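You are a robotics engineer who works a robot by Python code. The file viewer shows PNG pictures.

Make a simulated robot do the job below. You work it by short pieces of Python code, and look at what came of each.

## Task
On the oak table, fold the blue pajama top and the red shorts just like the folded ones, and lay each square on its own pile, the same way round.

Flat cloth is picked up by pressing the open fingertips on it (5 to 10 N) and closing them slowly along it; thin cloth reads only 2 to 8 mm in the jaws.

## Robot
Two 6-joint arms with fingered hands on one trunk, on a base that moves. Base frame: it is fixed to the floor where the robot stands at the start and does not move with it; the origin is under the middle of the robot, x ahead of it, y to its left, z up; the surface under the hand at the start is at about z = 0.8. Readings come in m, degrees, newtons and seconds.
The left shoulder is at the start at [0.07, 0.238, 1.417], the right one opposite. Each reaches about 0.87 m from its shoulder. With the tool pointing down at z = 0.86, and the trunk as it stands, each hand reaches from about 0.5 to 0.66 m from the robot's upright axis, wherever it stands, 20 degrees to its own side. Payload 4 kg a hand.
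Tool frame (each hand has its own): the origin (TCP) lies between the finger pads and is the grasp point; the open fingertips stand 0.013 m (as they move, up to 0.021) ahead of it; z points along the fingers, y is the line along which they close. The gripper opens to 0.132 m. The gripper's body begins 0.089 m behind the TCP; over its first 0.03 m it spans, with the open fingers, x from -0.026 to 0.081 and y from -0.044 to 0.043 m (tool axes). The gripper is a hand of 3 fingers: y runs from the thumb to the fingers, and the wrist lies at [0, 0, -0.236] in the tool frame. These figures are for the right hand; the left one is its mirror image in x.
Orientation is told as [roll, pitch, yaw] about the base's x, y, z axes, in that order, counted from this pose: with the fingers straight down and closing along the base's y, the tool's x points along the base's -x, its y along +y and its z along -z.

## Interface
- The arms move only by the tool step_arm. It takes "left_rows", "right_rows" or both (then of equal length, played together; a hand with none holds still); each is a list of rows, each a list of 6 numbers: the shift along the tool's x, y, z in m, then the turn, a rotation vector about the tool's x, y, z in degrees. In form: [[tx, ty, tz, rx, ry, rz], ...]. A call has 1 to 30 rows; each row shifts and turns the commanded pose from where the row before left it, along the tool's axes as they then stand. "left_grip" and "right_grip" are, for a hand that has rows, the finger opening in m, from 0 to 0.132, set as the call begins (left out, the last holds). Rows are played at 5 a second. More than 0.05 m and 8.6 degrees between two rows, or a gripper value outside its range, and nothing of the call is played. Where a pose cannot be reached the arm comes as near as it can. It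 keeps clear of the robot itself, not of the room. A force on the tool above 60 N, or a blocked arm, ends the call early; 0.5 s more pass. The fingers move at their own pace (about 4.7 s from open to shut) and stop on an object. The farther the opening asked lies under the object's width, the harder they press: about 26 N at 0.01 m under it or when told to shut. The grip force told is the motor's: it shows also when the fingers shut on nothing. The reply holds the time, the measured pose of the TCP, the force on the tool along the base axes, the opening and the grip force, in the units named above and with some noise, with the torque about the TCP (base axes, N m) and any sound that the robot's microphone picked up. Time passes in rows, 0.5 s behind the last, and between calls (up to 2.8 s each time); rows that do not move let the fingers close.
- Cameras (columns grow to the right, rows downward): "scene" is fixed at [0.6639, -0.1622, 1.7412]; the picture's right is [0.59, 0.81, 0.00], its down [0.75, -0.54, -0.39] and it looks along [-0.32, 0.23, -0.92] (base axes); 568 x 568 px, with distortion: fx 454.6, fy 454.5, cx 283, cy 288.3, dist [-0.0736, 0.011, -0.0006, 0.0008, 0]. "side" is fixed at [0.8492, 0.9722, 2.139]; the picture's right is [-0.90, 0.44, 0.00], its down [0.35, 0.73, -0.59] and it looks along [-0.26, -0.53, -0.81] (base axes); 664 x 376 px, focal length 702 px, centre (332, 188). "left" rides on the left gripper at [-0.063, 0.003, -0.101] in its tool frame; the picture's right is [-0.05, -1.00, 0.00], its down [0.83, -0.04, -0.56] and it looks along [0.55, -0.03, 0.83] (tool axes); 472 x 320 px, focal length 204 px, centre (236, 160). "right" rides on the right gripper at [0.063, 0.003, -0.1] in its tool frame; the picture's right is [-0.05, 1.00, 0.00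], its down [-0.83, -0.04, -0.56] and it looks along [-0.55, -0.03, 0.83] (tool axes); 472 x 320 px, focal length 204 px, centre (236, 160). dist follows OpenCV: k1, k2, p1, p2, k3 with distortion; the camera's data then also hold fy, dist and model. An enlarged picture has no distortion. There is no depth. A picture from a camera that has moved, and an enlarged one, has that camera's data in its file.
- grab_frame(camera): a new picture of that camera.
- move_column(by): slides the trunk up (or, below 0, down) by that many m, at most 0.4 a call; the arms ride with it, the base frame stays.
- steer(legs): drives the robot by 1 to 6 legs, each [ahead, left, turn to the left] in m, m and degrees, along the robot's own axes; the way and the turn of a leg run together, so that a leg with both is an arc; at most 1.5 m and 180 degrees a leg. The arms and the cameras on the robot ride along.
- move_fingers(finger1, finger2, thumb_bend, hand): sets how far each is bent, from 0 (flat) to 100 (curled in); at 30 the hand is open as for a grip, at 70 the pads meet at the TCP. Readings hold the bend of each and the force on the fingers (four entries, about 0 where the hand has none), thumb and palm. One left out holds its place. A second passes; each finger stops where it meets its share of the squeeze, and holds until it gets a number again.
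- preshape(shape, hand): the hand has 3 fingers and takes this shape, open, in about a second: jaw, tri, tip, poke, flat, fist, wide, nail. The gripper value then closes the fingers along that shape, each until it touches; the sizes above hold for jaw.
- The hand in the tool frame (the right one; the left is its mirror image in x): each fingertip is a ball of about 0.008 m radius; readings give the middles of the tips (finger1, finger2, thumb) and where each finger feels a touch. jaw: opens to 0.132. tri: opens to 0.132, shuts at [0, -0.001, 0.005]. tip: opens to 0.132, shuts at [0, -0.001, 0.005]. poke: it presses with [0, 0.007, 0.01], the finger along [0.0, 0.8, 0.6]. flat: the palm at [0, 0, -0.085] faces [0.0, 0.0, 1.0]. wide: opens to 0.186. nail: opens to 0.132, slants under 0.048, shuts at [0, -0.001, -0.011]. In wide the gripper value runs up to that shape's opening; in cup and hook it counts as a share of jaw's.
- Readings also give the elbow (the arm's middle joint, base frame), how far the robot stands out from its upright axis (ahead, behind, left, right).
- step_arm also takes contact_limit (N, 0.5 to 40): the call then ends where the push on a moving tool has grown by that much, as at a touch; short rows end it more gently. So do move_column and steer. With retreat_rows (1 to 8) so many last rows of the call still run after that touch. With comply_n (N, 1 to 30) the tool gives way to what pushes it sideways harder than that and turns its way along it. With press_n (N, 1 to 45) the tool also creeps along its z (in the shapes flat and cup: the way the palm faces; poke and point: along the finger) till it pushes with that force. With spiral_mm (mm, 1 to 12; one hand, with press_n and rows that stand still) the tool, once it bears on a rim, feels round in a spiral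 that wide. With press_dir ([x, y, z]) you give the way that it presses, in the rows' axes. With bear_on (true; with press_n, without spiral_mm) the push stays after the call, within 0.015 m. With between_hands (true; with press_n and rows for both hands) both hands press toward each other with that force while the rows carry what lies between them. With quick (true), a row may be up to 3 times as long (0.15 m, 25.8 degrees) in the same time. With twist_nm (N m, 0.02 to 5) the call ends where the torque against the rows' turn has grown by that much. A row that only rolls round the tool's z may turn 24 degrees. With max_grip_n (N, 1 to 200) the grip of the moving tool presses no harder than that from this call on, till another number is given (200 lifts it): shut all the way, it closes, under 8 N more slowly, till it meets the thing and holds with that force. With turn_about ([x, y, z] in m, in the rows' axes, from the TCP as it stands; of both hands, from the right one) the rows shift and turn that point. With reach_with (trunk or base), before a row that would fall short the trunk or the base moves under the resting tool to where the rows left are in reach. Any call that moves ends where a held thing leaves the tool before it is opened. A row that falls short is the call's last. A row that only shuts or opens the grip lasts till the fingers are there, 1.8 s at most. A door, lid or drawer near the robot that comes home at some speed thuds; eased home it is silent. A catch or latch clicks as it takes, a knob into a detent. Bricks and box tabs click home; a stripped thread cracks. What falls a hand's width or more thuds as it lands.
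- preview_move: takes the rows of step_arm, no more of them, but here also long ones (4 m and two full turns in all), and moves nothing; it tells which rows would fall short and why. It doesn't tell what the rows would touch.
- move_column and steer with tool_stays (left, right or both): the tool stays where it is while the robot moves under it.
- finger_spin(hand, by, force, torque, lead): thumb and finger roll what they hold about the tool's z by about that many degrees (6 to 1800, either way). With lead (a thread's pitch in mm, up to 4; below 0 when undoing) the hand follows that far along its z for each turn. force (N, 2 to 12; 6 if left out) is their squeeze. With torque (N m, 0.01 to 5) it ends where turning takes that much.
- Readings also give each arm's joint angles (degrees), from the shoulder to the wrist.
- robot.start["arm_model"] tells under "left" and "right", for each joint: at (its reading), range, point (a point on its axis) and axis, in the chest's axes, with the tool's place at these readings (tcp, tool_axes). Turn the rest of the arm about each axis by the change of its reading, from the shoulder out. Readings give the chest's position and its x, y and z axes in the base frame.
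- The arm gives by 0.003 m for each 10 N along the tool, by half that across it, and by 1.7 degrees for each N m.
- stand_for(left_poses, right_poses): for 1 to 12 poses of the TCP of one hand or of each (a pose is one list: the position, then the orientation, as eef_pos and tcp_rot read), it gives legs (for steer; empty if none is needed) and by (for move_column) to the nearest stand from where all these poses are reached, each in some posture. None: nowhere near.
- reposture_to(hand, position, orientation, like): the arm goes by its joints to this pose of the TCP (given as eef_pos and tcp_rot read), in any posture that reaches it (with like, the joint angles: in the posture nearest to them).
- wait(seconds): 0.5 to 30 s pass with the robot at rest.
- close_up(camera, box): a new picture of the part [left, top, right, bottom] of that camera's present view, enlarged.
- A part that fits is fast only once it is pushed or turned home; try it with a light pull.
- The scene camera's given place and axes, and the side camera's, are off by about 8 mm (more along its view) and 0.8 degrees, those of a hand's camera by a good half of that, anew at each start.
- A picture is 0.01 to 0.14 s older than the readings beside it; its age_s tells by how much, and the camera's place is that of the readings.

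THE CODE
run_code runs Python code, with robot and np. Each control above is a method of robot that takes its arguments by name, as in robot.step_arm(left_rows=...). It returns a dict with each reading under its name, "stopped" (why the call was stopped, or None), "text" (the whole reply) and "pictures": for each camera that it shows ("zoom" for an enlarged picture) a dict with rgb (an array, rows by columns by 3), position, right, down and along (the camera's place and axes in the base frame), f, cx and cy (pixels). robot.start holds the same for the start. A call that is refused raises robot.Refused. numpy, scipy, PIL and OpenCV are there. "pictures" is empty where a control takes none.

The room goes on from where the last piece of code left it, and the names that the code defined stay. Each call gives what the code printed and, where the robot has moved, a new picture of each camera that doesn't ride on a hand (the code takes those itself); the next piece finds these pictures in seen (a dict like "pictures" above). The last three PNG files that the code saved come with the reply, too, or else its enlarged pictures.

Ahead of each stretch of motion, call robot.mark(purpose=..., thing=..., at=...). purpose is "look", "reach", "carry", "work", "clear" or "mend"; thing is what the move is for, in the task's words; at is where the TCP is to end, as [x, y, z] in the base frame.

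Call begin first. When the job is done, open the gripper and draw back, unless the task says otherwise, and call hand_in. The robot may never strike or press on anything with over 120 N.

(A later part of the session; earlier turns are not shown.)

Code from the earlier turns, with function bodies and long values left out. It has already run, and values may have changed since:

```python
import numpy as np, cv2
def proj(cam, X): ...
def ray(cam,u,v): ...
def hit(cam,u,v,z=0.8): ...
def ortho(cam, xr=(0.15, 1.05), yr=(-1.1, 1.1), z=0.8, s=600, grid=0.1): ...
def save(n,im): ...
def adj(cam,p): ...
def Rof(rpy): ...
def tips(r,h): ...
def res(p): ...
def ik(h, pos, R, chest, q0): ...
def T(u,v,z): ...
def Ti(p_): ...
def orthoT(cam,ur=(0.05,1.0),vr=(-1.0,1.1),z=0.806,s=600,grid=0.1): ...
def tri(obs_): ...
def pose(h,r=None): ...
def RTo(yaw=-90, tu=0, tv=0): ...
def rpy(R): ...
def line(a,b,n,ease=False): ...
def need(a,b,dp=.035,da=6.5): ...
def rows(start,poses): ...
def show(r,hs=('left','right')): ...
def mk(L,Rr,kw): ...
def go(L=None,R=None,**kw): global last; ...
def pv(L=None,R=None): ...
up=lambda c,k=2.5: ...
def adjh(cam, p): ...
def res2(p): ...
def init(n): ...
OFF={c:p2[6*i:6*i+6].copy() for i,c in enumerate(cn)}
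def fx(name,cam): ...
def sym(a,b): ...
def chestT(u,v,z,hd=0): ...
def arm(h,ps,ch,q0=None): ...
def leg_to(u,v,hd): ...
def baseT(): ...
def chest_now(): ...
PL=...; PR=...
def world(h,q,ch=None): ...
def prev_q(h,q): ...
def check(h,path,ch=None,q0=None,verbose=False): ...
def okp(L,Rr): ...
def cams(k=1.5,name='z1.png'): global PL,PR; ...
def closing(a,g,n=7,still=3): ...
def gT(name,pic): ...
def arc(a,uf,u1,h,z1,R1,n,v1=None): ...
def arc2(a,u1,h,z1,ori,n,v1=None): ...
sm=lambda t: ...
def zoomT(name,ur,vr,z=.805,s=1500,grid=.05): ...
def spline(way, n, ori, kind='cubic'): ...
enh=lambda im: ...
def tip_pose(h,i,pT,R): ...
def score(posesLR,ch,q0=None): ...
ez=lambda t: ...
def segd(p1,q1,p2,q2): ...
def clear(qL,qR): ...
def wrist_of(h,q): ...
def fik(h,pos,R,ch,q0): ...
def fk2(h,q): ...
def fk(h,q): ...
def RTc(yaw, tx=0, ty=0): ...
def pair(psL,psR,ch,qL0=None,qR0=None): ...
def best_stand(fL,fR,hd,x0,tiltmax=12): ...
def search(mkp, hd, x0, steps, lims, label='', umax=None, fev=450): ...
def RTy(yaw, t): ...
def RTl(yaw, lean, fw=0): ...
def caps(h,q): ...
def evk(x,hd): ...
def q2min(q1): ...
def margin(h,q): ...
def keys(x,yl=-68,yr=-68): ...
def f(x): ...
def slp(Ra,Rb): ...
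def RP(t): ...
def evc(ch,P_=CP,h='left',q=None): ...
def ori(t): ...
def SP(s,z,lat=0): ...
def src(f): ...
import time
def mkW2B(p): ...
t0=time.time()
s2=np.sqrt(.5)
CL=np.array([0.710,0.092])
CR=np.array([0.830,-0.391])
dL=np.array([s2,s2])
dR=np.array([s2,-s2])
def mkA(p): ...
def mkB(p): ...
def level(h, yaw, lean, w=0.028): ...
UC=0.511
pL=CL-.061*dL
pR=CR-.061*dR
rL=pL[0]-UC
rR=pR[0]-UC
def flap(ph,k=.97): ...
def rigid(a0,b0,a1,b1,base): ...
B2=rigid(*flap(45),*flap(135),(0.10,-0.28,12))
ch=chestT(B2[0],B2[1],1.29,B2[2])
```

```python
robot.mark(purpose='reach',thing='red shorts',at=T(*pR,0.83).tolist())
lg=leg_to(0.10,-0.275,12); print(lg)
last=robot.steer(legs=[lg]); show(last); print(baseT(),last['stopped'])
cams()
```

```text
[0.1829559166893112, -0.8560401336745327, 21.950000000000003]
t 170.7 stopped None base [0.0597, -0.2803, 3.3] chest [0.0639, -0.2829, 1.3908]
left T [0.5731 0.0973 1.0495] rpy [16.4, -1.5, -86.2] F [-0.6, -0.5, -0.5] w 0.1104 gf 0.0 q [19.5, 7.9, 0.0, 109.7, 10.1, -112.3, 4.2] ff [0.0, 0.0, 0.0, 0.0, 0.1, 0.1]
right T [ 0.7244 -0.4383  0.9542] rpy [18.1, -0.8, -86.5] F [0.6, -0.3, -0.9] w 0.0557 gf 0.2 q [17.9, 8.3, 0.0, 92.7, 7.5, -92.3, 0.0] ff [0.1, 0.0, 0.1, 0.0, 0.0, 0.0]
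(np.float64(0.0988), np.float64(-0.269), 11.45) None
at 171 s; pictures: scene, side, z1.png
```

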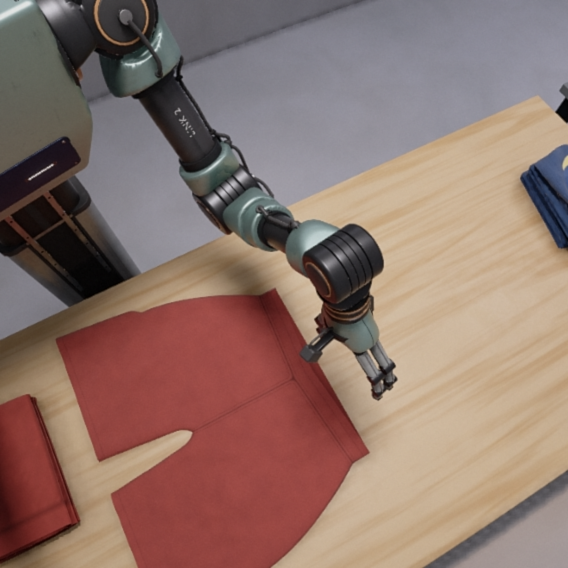

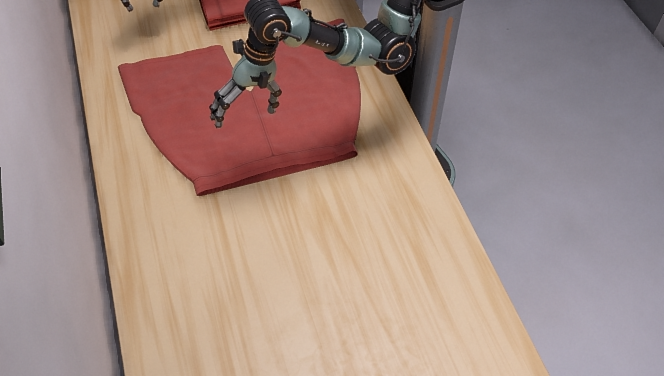

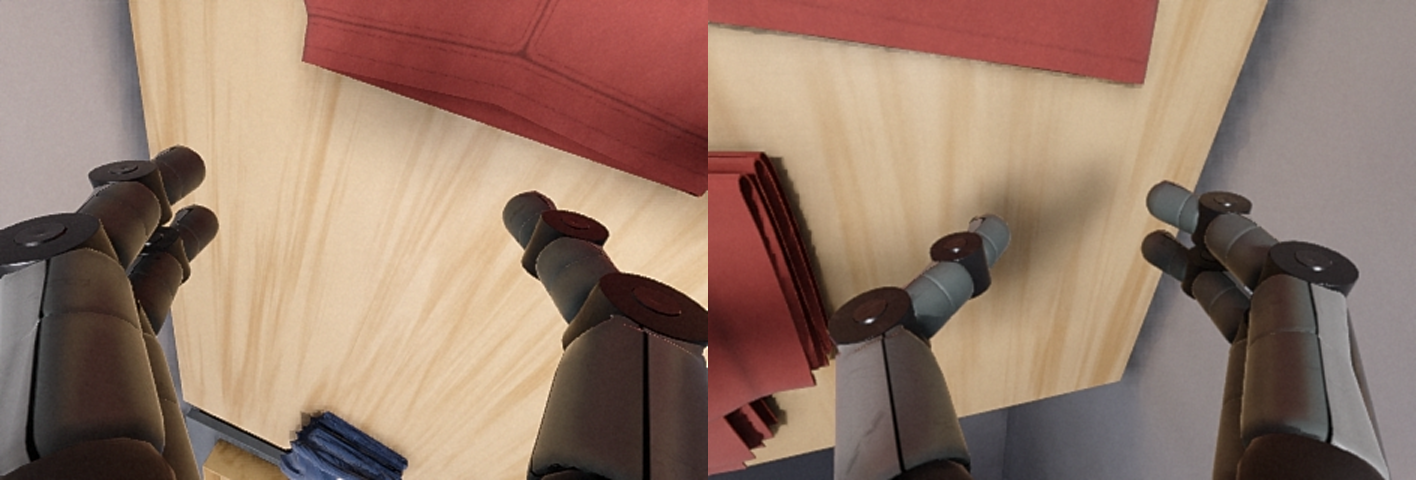

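```python
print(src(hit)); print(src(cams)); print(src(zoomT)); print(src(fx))
print('R corner',hit(PR,(1144-708)/1.5,84/1.5,0.804))
print('L corner',hit(PL,303/1.5,61/1.5,0.806), hit(PL,698/1.5,196/1.5,0.806))
z=robot.close_up(camera='right',box=[0,85,150,320])['pictures']['zoom']
save('z2.png',enh(z['rgb']) if callable(enh) else z['rgb'])
```

```text
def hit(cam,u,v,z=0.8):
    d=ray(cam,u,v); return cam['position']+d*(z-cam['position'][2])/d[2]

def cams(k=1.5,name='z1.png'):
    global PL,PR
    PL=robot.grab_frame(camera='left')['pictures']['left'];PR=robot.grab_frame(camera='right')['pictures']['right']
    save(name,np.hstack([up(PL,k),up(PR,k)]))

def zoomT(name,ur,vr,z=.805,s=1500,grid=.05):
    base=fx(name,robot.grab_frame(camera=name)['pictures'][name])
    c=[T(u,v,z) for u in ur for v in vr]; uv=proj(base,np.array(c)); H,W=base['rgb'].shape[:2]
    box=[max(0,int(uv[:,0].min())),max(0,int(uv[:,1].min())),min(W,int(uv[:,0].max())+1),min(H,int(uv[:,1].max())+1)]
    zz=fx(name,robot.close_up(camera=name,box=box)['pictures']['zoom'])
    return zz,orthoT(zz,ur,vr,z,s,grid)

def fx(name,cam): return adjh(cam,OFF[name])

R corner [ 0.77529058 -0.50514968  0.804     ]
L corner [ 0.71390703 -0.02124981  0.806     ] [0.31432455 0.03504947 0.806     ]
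at 171 s; pictures: z2.png
```

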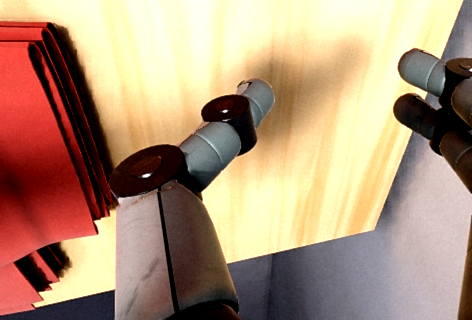

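```python
print(list(OFF.keys()))
cR=fx('right',PR) if 'right' in OFF else PR; cL=fx('left',PL) if 'left' in OFF else PL
for c,n in [(PR,'raw'),(cR,'cal')]:
    print(n,'R corner',Ti(hit(c,(1144-708)/1.5,84/1.5,0.804)).round(3))
for c,n in [(PL,'raw'),(cL,'cal')]:
    print(n,'L corner',Ti(hit(c,303/1.5,61/1.5,0.806)).round(3), Ti(hit(c,698/1.5,196/1.5,0.806)).round(3))
z=robot.close_up(camera='right',box=[0,90,110,200])['pictures']['zoom']; z2=robot.close_up(camera='right',box=[0,205,110,315])['pictures']['zoom']
print(z['rgb'].shape)
g=lambda a:(255*(a/255.)**.6).astype(np.uint8)
save('z2.png',np.hstack([g(up(z,2)),g(up(z2,2))]))
save('o1.png',orthoT(cR,(0.4,0.95),(-0.85,-0.3),0.835,1500,0.05))
```

```text
['scene', 'side', 'left', 'right']
raw R corner [ 0.839 -0.39   0.804]
cal R corner [ 0.833 -0.389  0.804]
raw L corner [0.71  0.08  0.806] [0.306 0.079 0.806]
cal L corner [0.707 0.09  0.806] [0.305 0.09  0.806]
(320, 472, 3)
at 171 s; pictures: z2.png, o1.png
```

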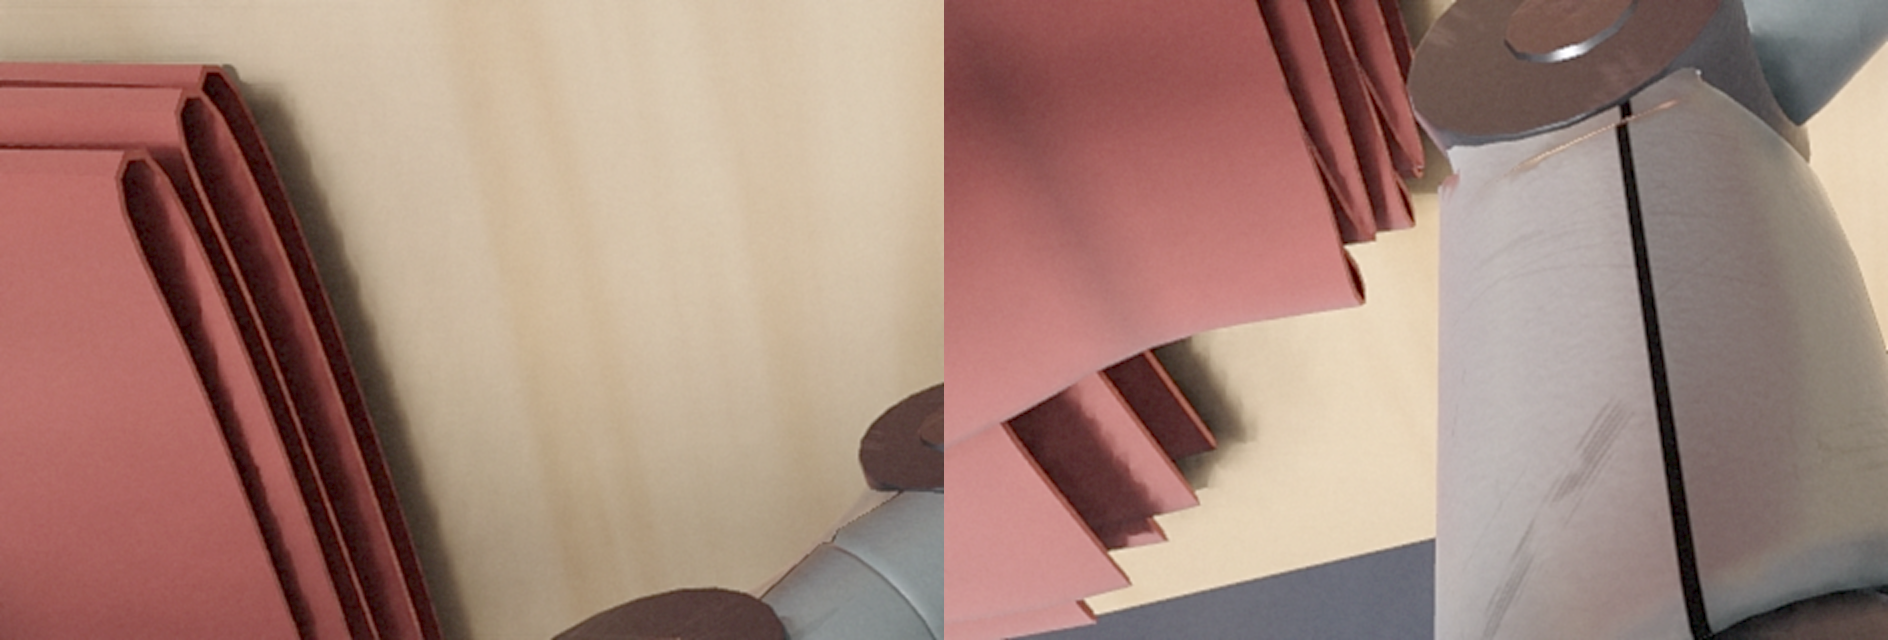

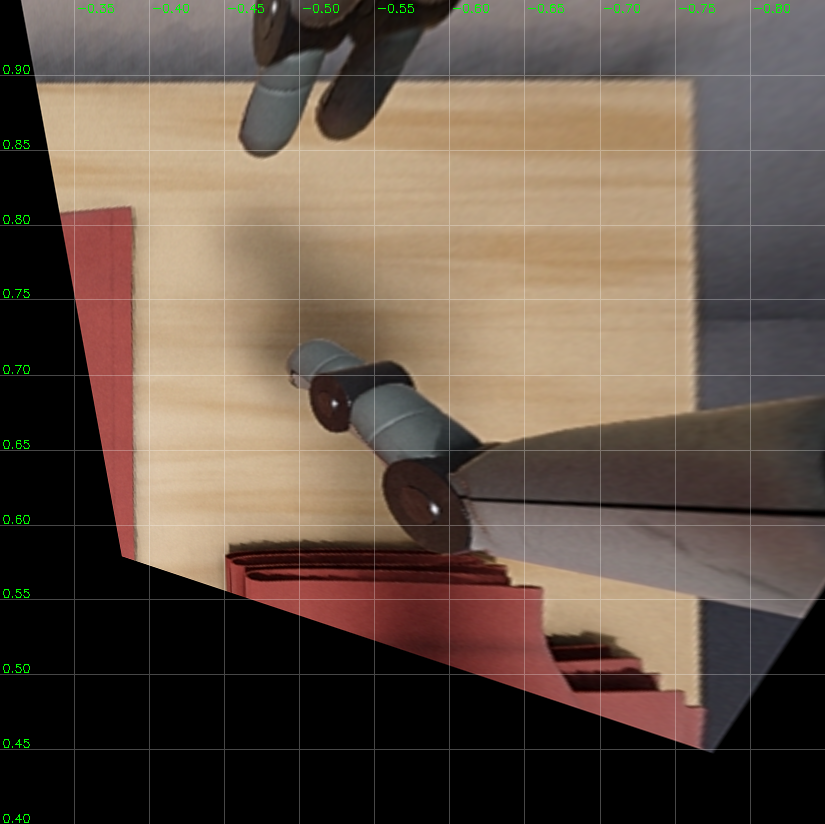

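```python
CL=np.array([0.708,0.091]);CR=np.array([0.832,-0.390])
robot.mark(purpose='reach',thing='red shorts',at=T(*(CR-.039*dR),0.826).tolist())
last=robot.move_column(by=-0.09); show(last)
OL=level('left',-45,10); OR=level('right',-135,-10)
gL=(T(*(CL-.039*dL),0.827),OL); gR=(T(*(CR-.039*dR),0.825),OR)
aL=pose('left'); aR=pose('right'); n=12
L=spline([Ti(aL[0]),(0.655,0.068,0.875),Ti(gL[0])],n,slp(aL[1],OL))+[gL]
pr=Ti(aR[0])
Rr=spline([pr,(0.785,-0.382,0.858),Ti(gR[0])],n,slp(aR[1],OR))+[gR]
check('left',L);check('right',Rr)
if okp(L,Rr):
    go(L,Rr,left_grip=0.028,right_grip=0.028)
    print(np.round(tips(last,'left'),3),np.round(tips(last,'right'),3)); cams()
```

```text
t 172.4 stopped None base [0.0596, -0.2798, 3.3] chest [0.0628, -0.2798, 1.3015]
left T [0.572  0.0999 0.9601] rpy [16.4, -1.6, -86.2] F [-0.7, 0.1, -0.1] w 0.1104 gf 0.1 q [19.6, 8.0, 0.0, 109.6, 10.2, -112.3, 4.3] ff [0.0, 0.0, 0.0, 0.0, 0.1, 0.0]
right T [ 0.7235 -0.4361  0.8659] rpy [18.1, -1.0, -86.5] F [0.7, -0.2, -0.7] w 0.0557 gf 0.0 q [18.0, 8.3, 0.0, 92.6, 7.4, -92.3, 0.0] ff [0.0, 0.0, 0.1, 0.0, 0.1, 0.0]
left margin (4.8, 0, 6) bad [] end [ 36.  -0.   0.  59.   6. -86.  34.]
right margin (6.7, 11, 4) bad [] end [ 44.   0.   0.  45.   2. -78.  56.]
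every row is in reach
t 176.1 stopped None base [0.0595, -0.2798, 3.3] chest [0.0639, -0.2797, 1.3015]
left T [0.681  0.063  0.8259] rpy [4.3, -9.8, -53.1] F [-0.9, -0.1, -0.4] w 0.0286 gf 0.2 q [35.4, -0.7, 0.0, 60.4, 5.2, -86.6, 34.2] ff [0.0, 0.0, 0.0, 0.0, 0.1, 0.0]
right T [ 0.8048 -0.3636  0.8245] rpy [4.1, 9.9, -142.8] F [-0.1, 0.0, -0.3] w 0.0277 gf 0.0 q [42.9, 0.6, 0.0, 47.3, 2.6, -79.6, 56.0] ff [0.0, 0.0, 0.1, 0.0, 0.0, 0.0]
[[ 0.708 -0.031  0.824]
 [ 0.694 -0.012  0.821]
 [ 0.666 -0.049  0.82 ]] [[ 0.768 -0.485  0.824]
 [ 0.75  -0.499  0.819]
 [ 0.732 -0.455  0.82 ]]
at 176 s; pictures: scene, side, z1.png
```

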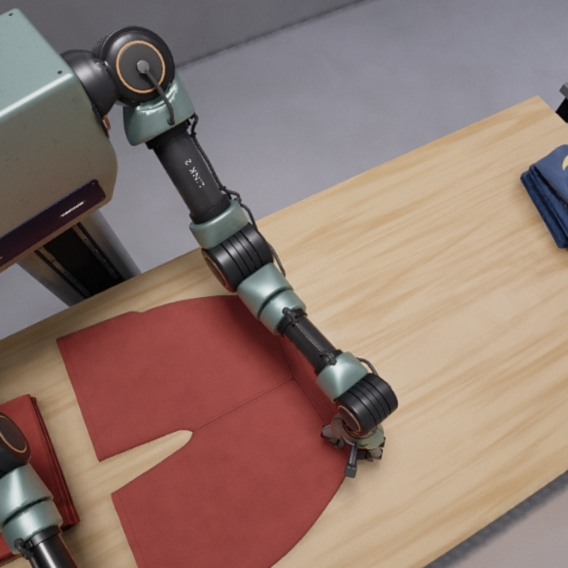

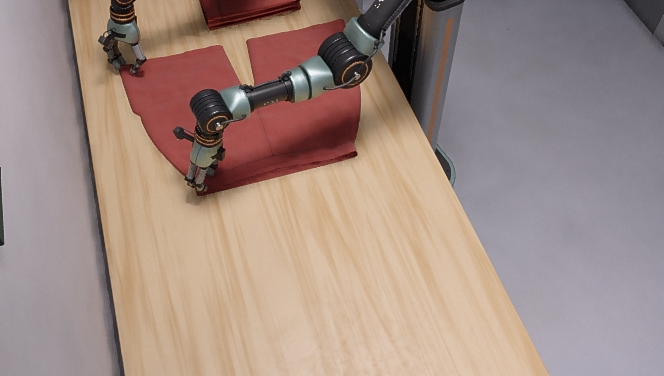

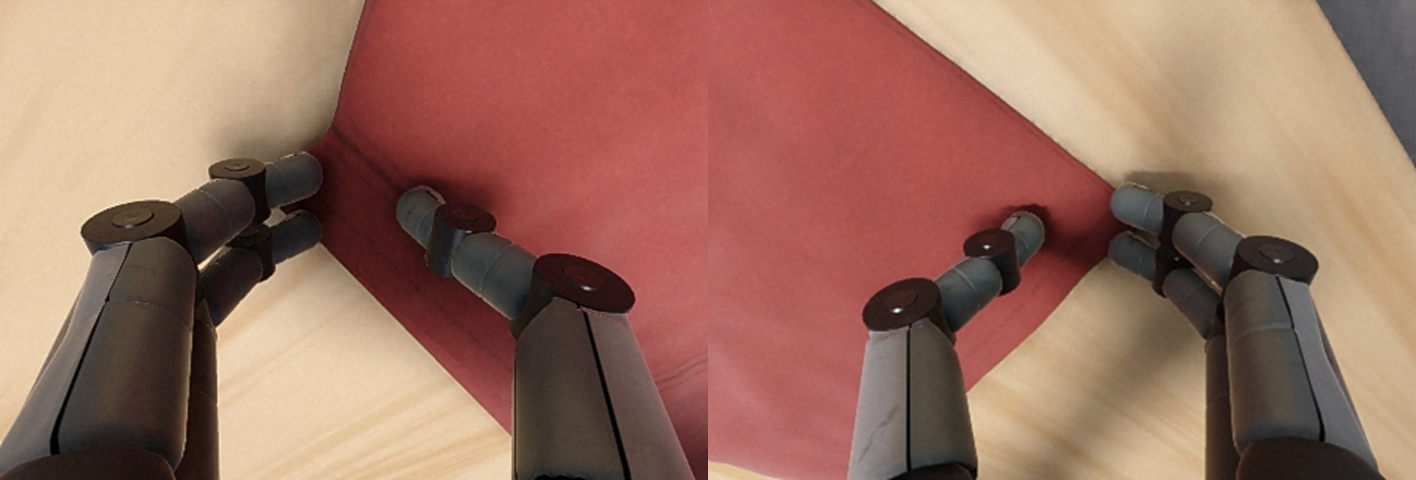

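```python
import cv2
def overlay(h,ur,vr,z,s=4000,grid=.02,pic=None):
    cam=fx(h,pic or (PL if h=='left' else PR)); o=np.ascontiguousarray(orthoT(cam,ur,vr,z,s,grid))
    for t_ in tips(last,h):
        p=Ti(t_); cv2.circle(o,(int((vr[1]-p[1])*s),int((ur[1]-p[0])*s)),int(.008*s),(0,255,255),2)
    return o
save('o1.png',np.hstack([overlay('left',(.62,.78),(-.02,.14),.806),overlay('right',(.73,.89),(-.45,-.29),.804)]))
for h in ['left','right']: print([Ti(t_).round(3).tolist() for t_ in tips(last,h)])
```

```text
[[0.705, 0.069, 0.824], [0.688, 0.087, 0.821], [0.666, 0.046, 0.82]]
[[0.829, -0.371, 0.824], [0.813, -0.388, 0.819], [0.789, -0.347, 0.82]]
at 176 s; pictures: o1.png
```

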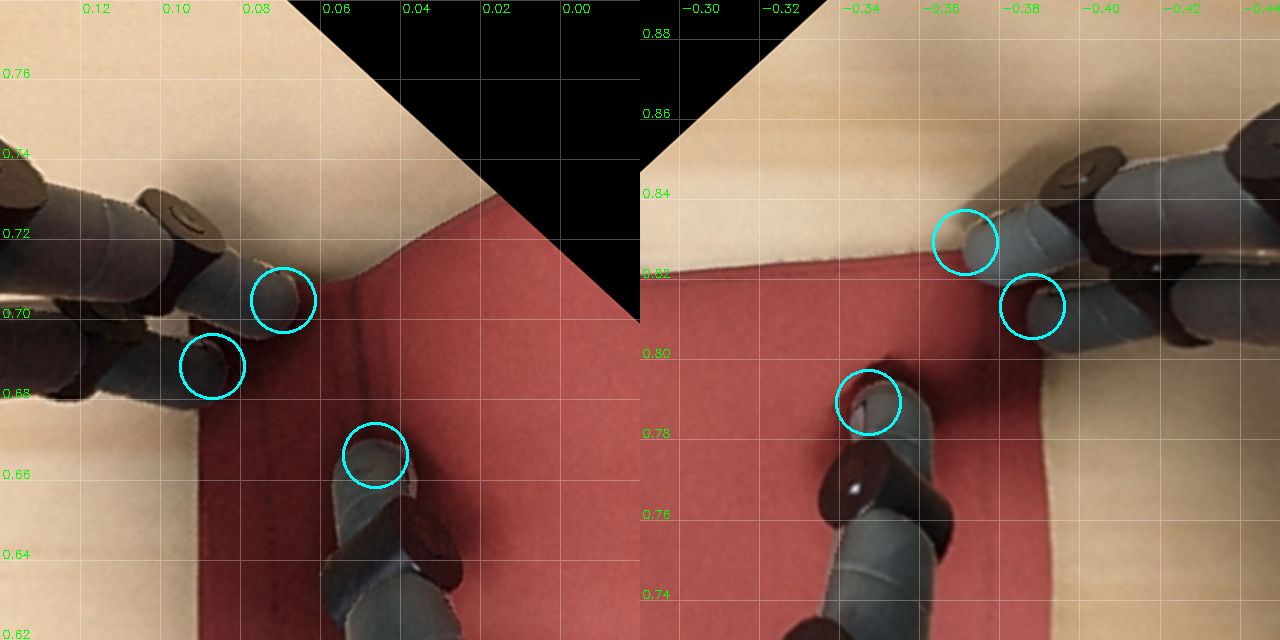

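```python
robot.mark(purpose='reach',thing='red shorts',at=T(*(CR-.056*dR),0.815).tolist())
def dT(du,dv,dz=0): return T(du,dv,dz)-T(0,0,0)
aL=pose('left');aR=pose('right')
g1L=(aL[0]+dT(*(-.001*dL),-.003),aL[1]); g1R=(aR[0]+dT(-.005,.002,-.003),aR[1])
go([g1L]*5,[g1R]*5,press_n=7)
print([[Ti(t_).round(3).tolist() for t_ in tips(last,h)] for h in ['left','right']])
thL=Ti(tips(last,'left')[2]); thR=Ti(tips(last,'right')[2])
ok=all(4<abs(last[h+'_force'][2])<12 for h in ['left','right'])
if ok:
    aL=pose('left');aR=pose('right')
    go(closing(aL,(aL[0]+dT(*(-.013*dL)),aL[1]),6,2),closing(aR,(aR[0]+dT(*(-.013*dR)),aR[1]),6,2),press_n=7,left_grip=0,right_grip=0)
    print([[Ti(t_).round(3).tolist() for t_ in tips(last,h)] for h in ['left','right']])
cams()
```

```text
t 177.5 stopped None base [0.0595, -0.2798, 3.3] chest [0.0609, -0.2798, 1.3017]
left T [0.6814 0.0623 0.8165] rpy [4.3, -9.9, -53.2] F [-2.9, 0.8, 7.5] w 0.0277 gf 0.0 q [36.1, -0.8, 0.0, 57.4, 5.2, -84.3, 34.0] ff [0.0, 0.0, 0.1, 0.0, 0.0, 0.1]
right T [ 0.8012 -0.3612  0.8168] rpy [4.2, 10.0, -142.8] F [-0.4, -0.7, 6.2] w 0.0279 gf 0.1 q [42.8, 0.3, 0.0, 45.8, 2.4, -77.9, 56.2] ff [0.0, 0.1, 0.1, 0.1, 0.1, 0.0]
[[[0.705, 0.069, 0.815], [0.688, 0.086, 0.811], [0.666, 0.046, 0.811]], [[0.826, -0.369, 0.816], [0.81, -0.386, 0.811], [0.787, -0.345, 0.811]]]
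t 179.6 stopped None base [0.0595, -0.2798, 3.3] chest [0.0619, -0.2796, 1.3015]
left T [0.6731 0.0529 0.8152] rpy [4.4, -9.9, -53.2] F [-0.8, -0.7, 3.9] w 0.0 gf 25.7 q [33.4, -1.7, 0.0, 61.6, 4.2, -85.7, 34.6] ff [0.0, 0.1, 0.0, 0.0, 0.0, 0.0]
right T [ 0.7932 -0.3504  0.8166] rpy [4.2, 10.0, -143.2] F [0.4, 0.2, 6.9] w 0.0 gf 26.0 q [40.9, -1.0, 0.0, 49.3, 1.1, -79.3, 57.5] ff [0.1, 0.0, 0.1, 0.1, 0.0, 0.0]
[[[0.682, 0.044, 0.813], [0.666, 0.062, 0.811], [0.673, 0.052, 0.813]], [[0.806, -0.346, 0.813], [0.792, -0.364, 0.81], [0.791, -0.346, 0.812]]]
at 180 s; pictures: scene, side, z1.png
```

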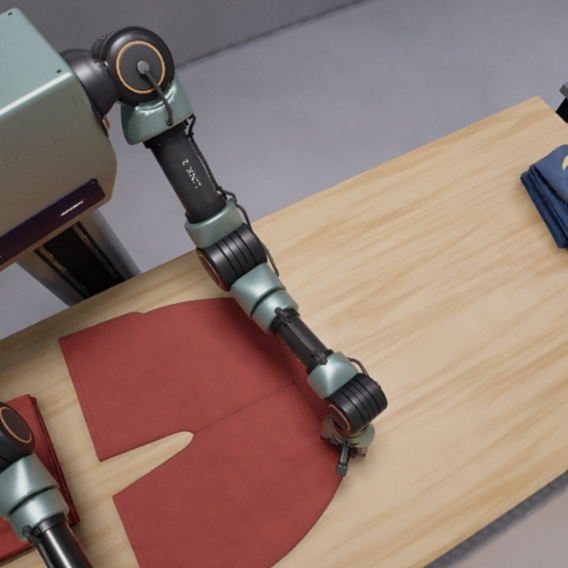

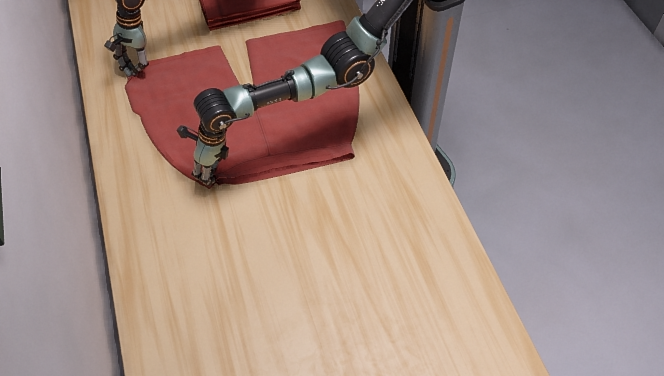

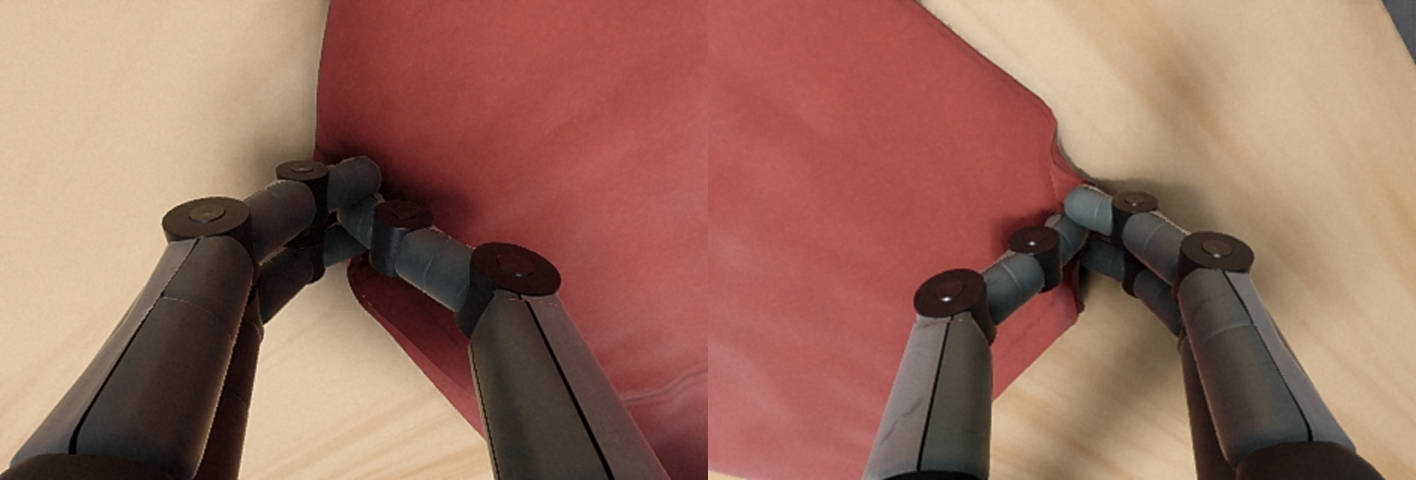

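```python
z=robot.close_up(camera='left',box=[180,70,330,220])['pictures']['zoom']; z2=robot.close_up(camera='right',box=[170,70,320,220])['pictures']['zoom']
save('z2.png',np.hstack([g(up(z,2)),g(up(z2,2))]))
z=robot.close_up(camera='side',box=[165,130,265,200])['pictures']['zoom']; z2=robot.close_up(camera='side',box=[90,30,190,100])['pictures']['zoom']
save('z3.png',np.hstack([g(up(z,1.4)),g(up(z2,1.4))]))
cam,o=zoomT('scene',(0.15,0.9),(-0.5,0.2),z=0.805,s=1200,grid=0.05); save('o1.png',o)
print(last['text'])
```

```text
time_s: 179.6
left_eef_pos: [0.6738, -0.0431, 0.8152]
left_tcp_rot: [4.4, -9.9, -53.2]
left_force: [-0.8, -0.7, 3.9]
left_mean force: [-0.69, -0.16, 6.07]
left_wrist_torque: [0.07, -0.05, -0.02]
left_grip_width: 0.0
left_grip_force: 25.7
left_shape: jaw
left_bend: [73.0, 73.0, 70.0]
left_finger forces: [0.0, 0.1, 0.0, 0.0, 0.0, 0.0]
left_fingertips: [[-0.012, 0.0003, 0.0043], [0.0121, 0.0017, 0.0027], [-0.0002, -0.0014, 0.0018]]
left_joint angles: [33.4, -1.7, 0.0, 61.6, 4.2, -85.7, 34.6]
left_elbow: [0.316, -0.036, 1.051]
right_eef_pos: [0.7355, -0.4593, 0.8166]
right_tcp_rot: [4.2, 10.0, -143.2]
right_force: [0.4, 0.2, 6.9]
right_mean force: [0.18, -0.84, 8.21]
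right_wrist_torque: [-0.09, 0.06, 0.01]
right_grip_width: 0.0
right_grip_force: 26.0
right_shape: jaw
right_bend: [71.0, 70.0, 70.0]
right_finger forces: [0.1, 0.0, 0.1, 0.1, 0.0, 0.0]
right_fingertips: [[0.0119, 0.0057, 0.0059], [-0.0117, 0.0085, 0.0048], [0.0004, -0.0047, 0.0046]]
right_joint angles: [40.9, -1.0, 0.0, 49.3, 1.1, -79.3, 57.5]
right_elbow: [0.376, -0.493, 1.079]
left joints allow a turn about the tool's z of: [200.0, -130.0]
right joints allow a turn about the tool's z of: [110.0, -230.0]
trunk travel left (down, up): [-0.747, 0.193]
robot x, y, heading: [0.0595, -0.2798, 3.3]
stands out: [0.72, 0.26, 0.29, 0.29]
chest position: [0.0619, -0.2796, 1.3015]
chest axes: [[0.9981, 0.0609, -0.0018], [-0.0609, 0.9981, -0.0001], [0.0017, 0.0002, 1.0]]
at 180 s; pictures: z2.png, z3.png, o1.png
```

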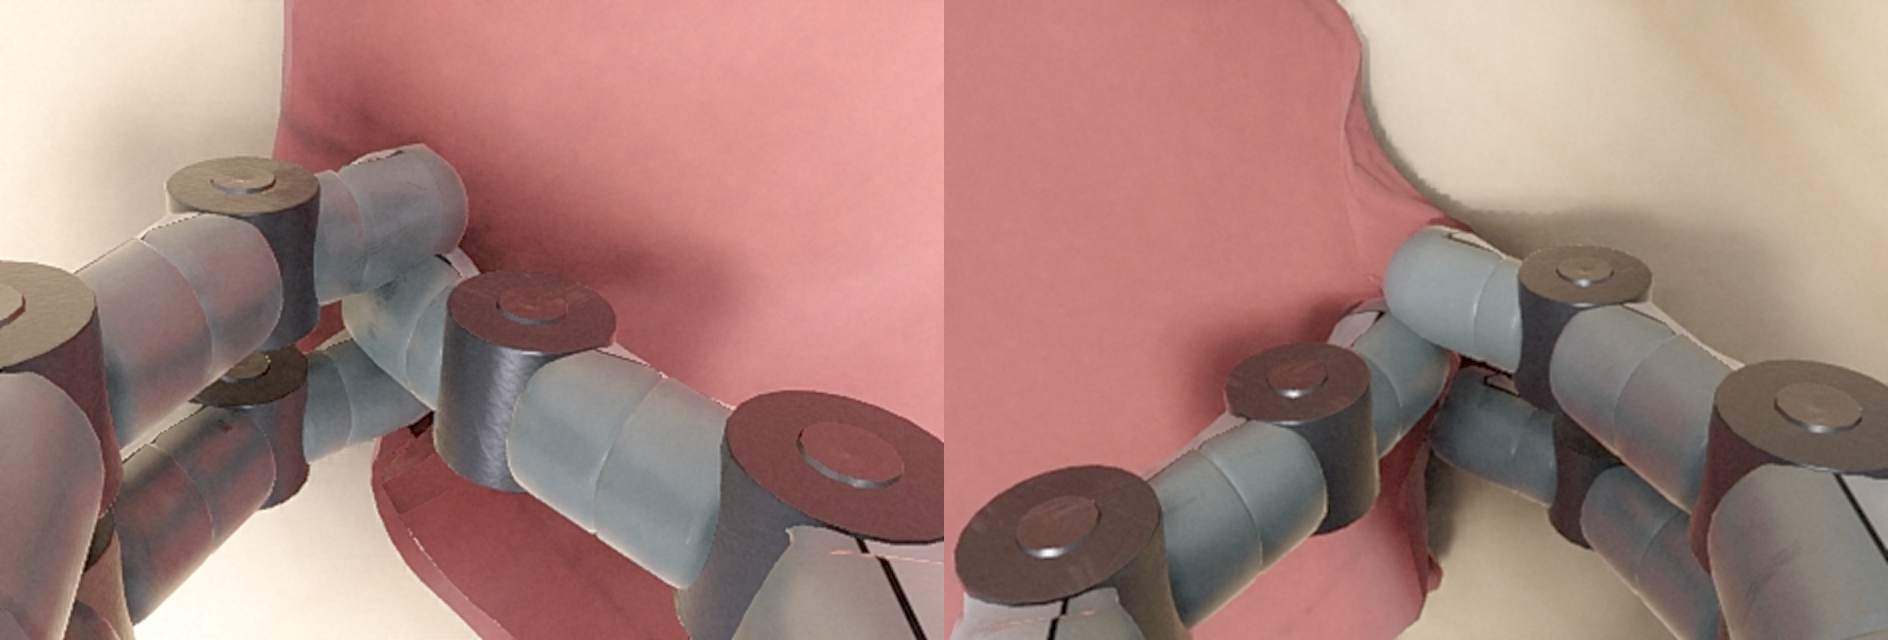

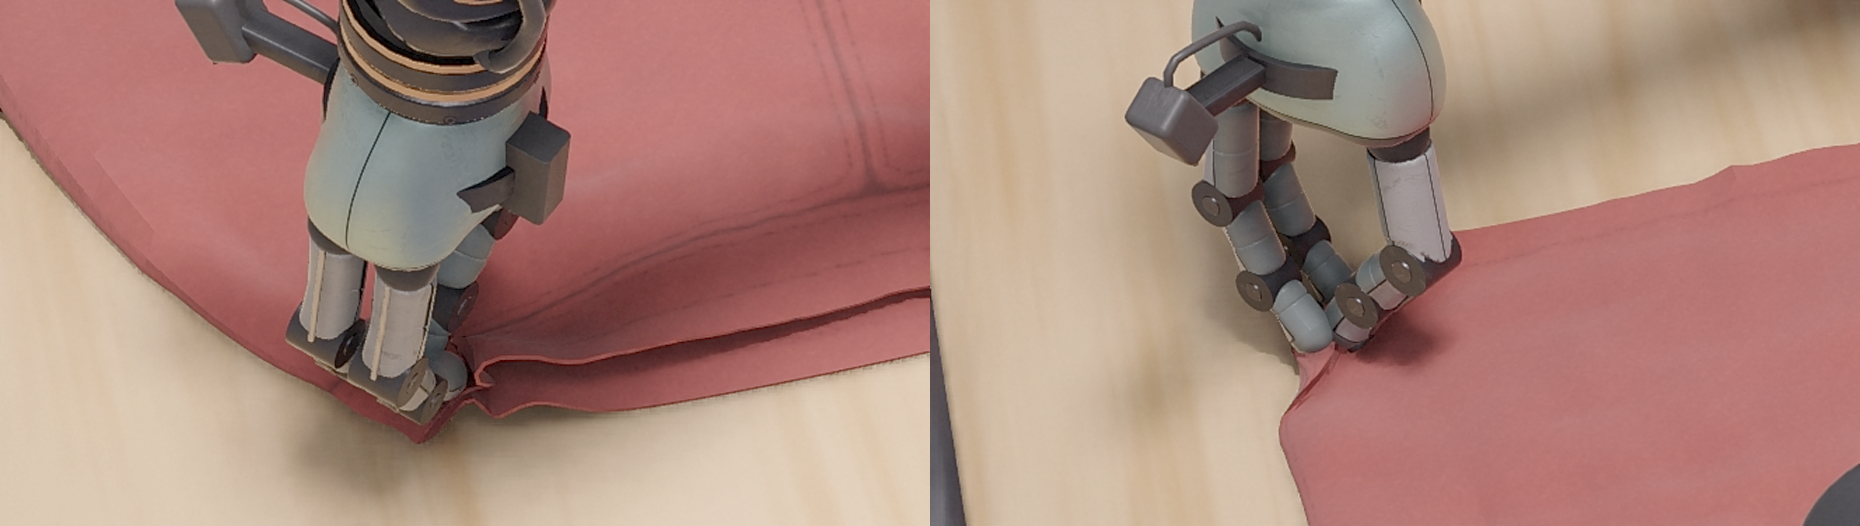

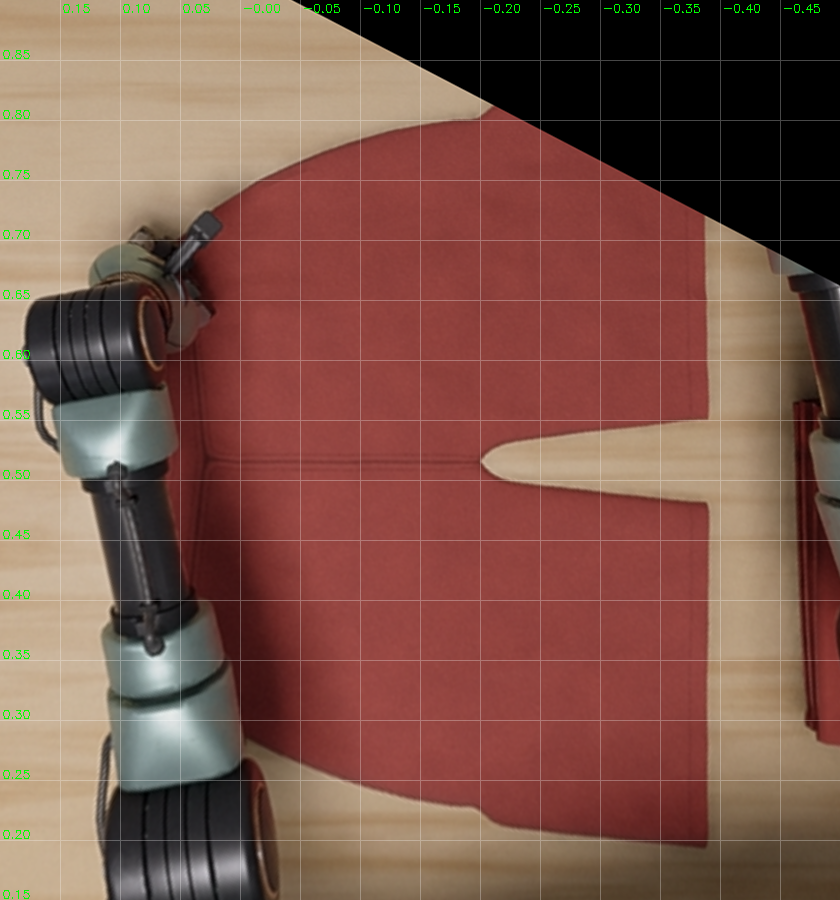

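```python
UC=0.516
aL=pose('left');aR=pose('right'); pL=Ti(aL[0])[:2]; pR=Ti(aR[0])[:2]; rL=pL[0]-UC; rR=pR[0]-UC
def flap(ph,k=.95,z0=.819):
    ph=np.radians(ph); c=np.cos(ph)*(1-(1-k)*abs(np.sin(ph)))
    return (UC+rL*c,pL[1],z0+k*rL*np.sin(ph)),(UC+rR*c,pR[1],z0+k*rR*np.sin(ph))
n=9; oL=slp(aL[1],RTo(-68,17,-10)); oR=slp(aR[1],RTo(-112,27,15))
ts=[(i/n)**1.25 for i in range(1,n+1)]
L=[(T(*flap(48*t)[0]),oL(t)) for t in ts]; Rr=[(T(*flap(48*t)[1]),oR(t)) for t in ts]
check('left',L);check('right',Rr)
robot.mark(purpose='work',thing='red shorts',at=Rr[-1][0].tolist())
if okp(L,Rr):
    go(L,Rr); cams()
```

```text
left margin (10.7, 8, 6) bad [] end [  23.    5.    0.   96.   19. -104.   16.]
right margin (9.1, 8, 2) bad [] end [  21.   -1.    0.  115.    8. -106.   38.]
every row is in reach
t 182.3 stopped None base [0.0595, -0.2798, 3.3] chest [0.0638, -0.2795, 1.3015]
left T [0.6169 0.0528 0.9272] rpy [11.9, -15.6, -77.7] F [-0.7, -1.1, -0.4] w 0.0 gf 26.0 q [23.1, 4.8, 0.0, 96.9, 18.5, -104.8, 16.3] ff [0.0, 0.0, 0.0, 0.1, 0.1, 0.1]
right T [ 0.6944 -0.3515  1.0094] rpy [20.2, 23.4, -115.8] F [0.3, -0.1, -1.7] w 0.0 gf 25.7 q [19.7, 0.1, 0.0, 115.9, 9.5, -105.9, 38.5] ff [0.0, 0.0, 0.0, 0.0, 0.1, 0.0]
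at 183 s; pictures: scene, side, z1.png
```

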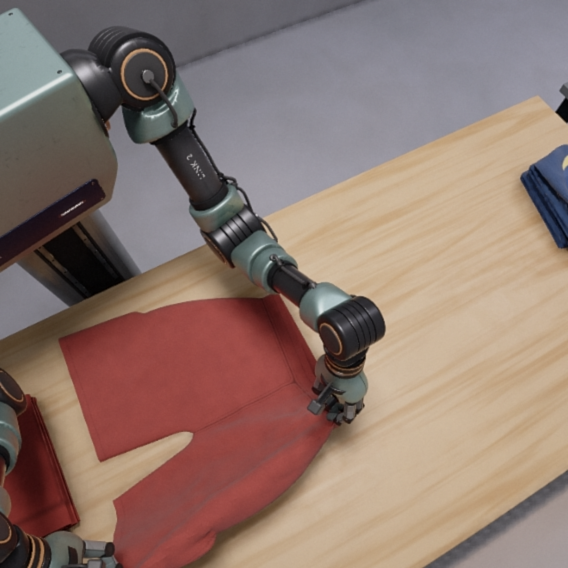

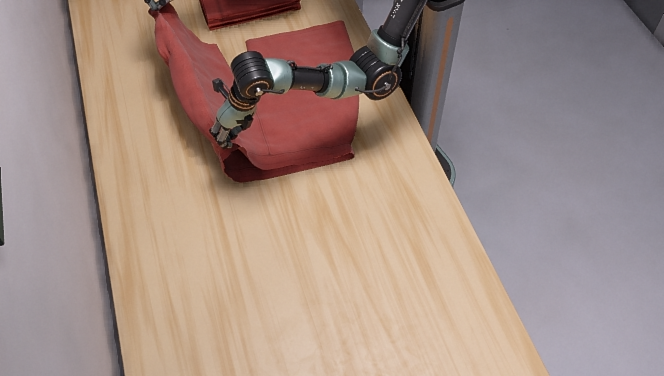

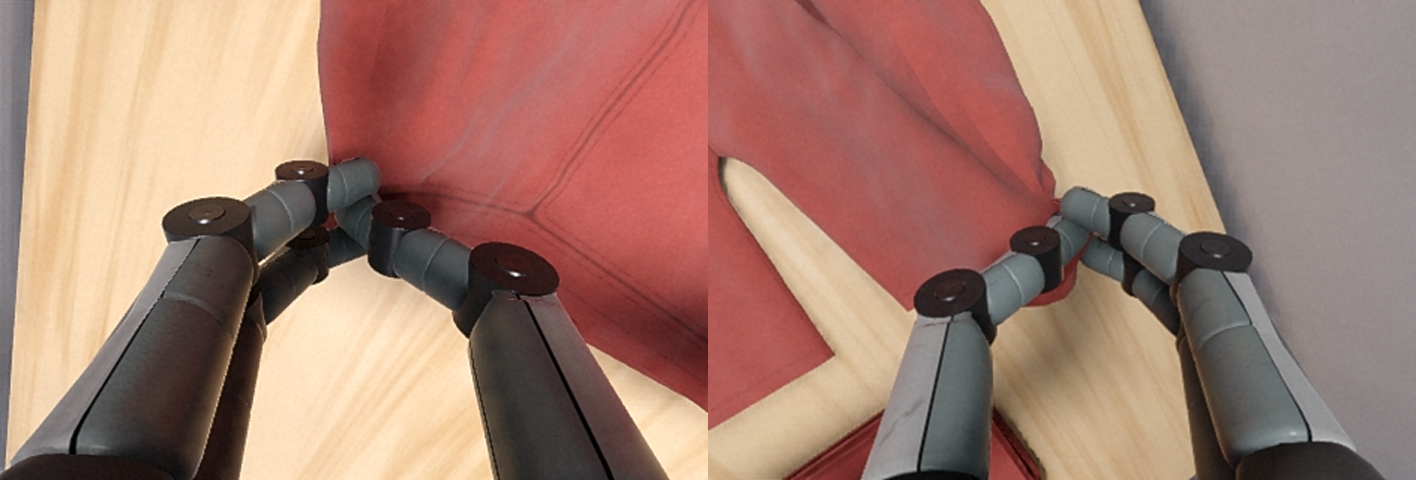

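```python
a0=Ti(pose('left')[0]); b0=Ti(pose('right')[0])
a1=np.array([2*UC-a0[0]+.004,a0[1],a0[2]]); b1=np.array([2*UC-b0[0]+.006,b0[1],b0[2]])
B2=rigid(a0,b0,a1,b1,baseT()); lg=leg_to(*B2); print(B2,lg)
robot.mark(purpose='work',thing='red shorts',at=T(*b1).tolist())
last=robot.steer(legs=[lg]); show(last); print(baseT(),last['stopped']); cams()
```

```text
(np.float64(-0.1808098752235277), np.float64(-0.05673306179699736), np.float64(-9.978670718100624)) [-0.2782512038963202, 0.2166359641322611, -21.428670718100623]
t 185.6 stopped None base [-0.1858, -0.0364, -17.3] chest [-0.1803, -0.038, 1.3015]
left T [0.4221 0.0513 0.9266] rpy [11.9, -15.5, -98.7] F [-1.1, -0.6, -0.5] w 0.0 gf 25.9 q [23.2, 4.8, 0.0, 96.8, 18.5, -104.7, 16.3] ff [0.0, 0.0, 0.0, 0.1, 0.0, 0.0]
right T [ 0.3488 -0.3536  1.0084] rpy [20.1, 23.4, -137.0] F [0.4, -0.3, -1.8] w 0.0 gf 25.9 q [19.8, 0.1, 0.0, 115.8, 9.5, -105.9, 38.6] ff [0.0, 0.1, 0.0, 0.0, 0.0, 0.1]
(np.float64(-0.1788), np.float64(-0.0624), -9.15) None
at 186 s; pictures: scene, side, z1.png
```

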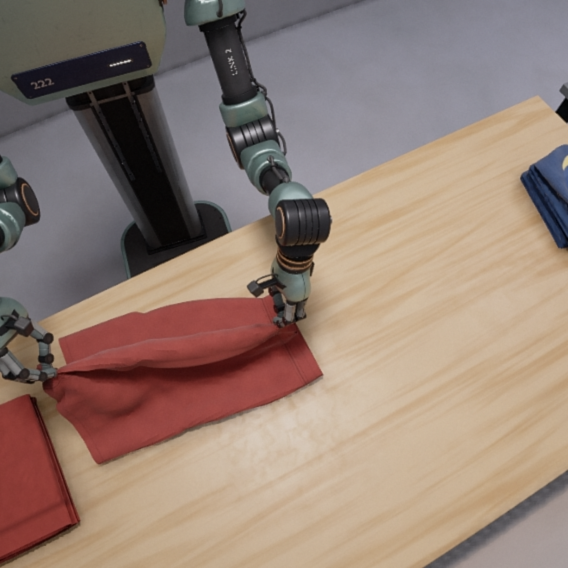

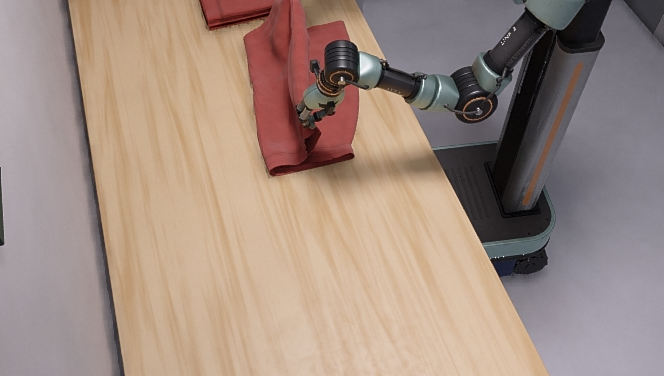

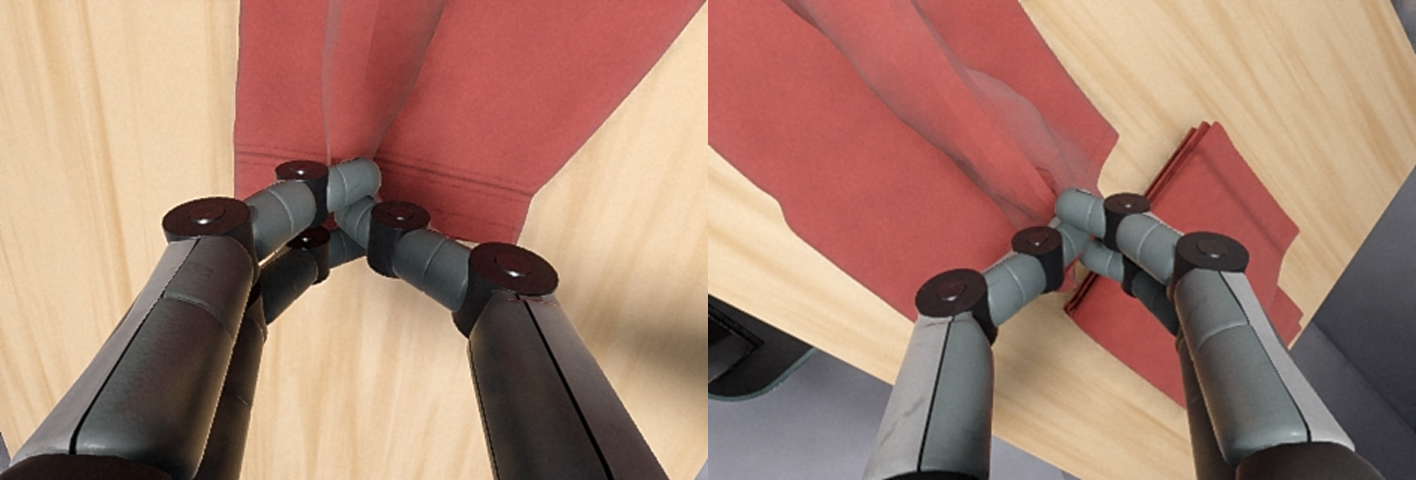

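```python
cam,o=zoomT('scene',(0.15,0.65),(-0.5,0.2),z=0.808,s=1500,grid=0.05); save('o1.png',o)
z=robot.close_up(camera='side',box=[215,0,400,190])['pictures']['zoom']; save('z2.png',g(up(z,1.6)))
z=robot.close_up(camera='scene',box=[20,240,340,480])['pictures']['zoom']; save('z3.png',g(up(z,1.8)))
PILE1=fx('right',PR)
```

```text
at 186 s; pictures: o1.png, z2.png, z3.png
```

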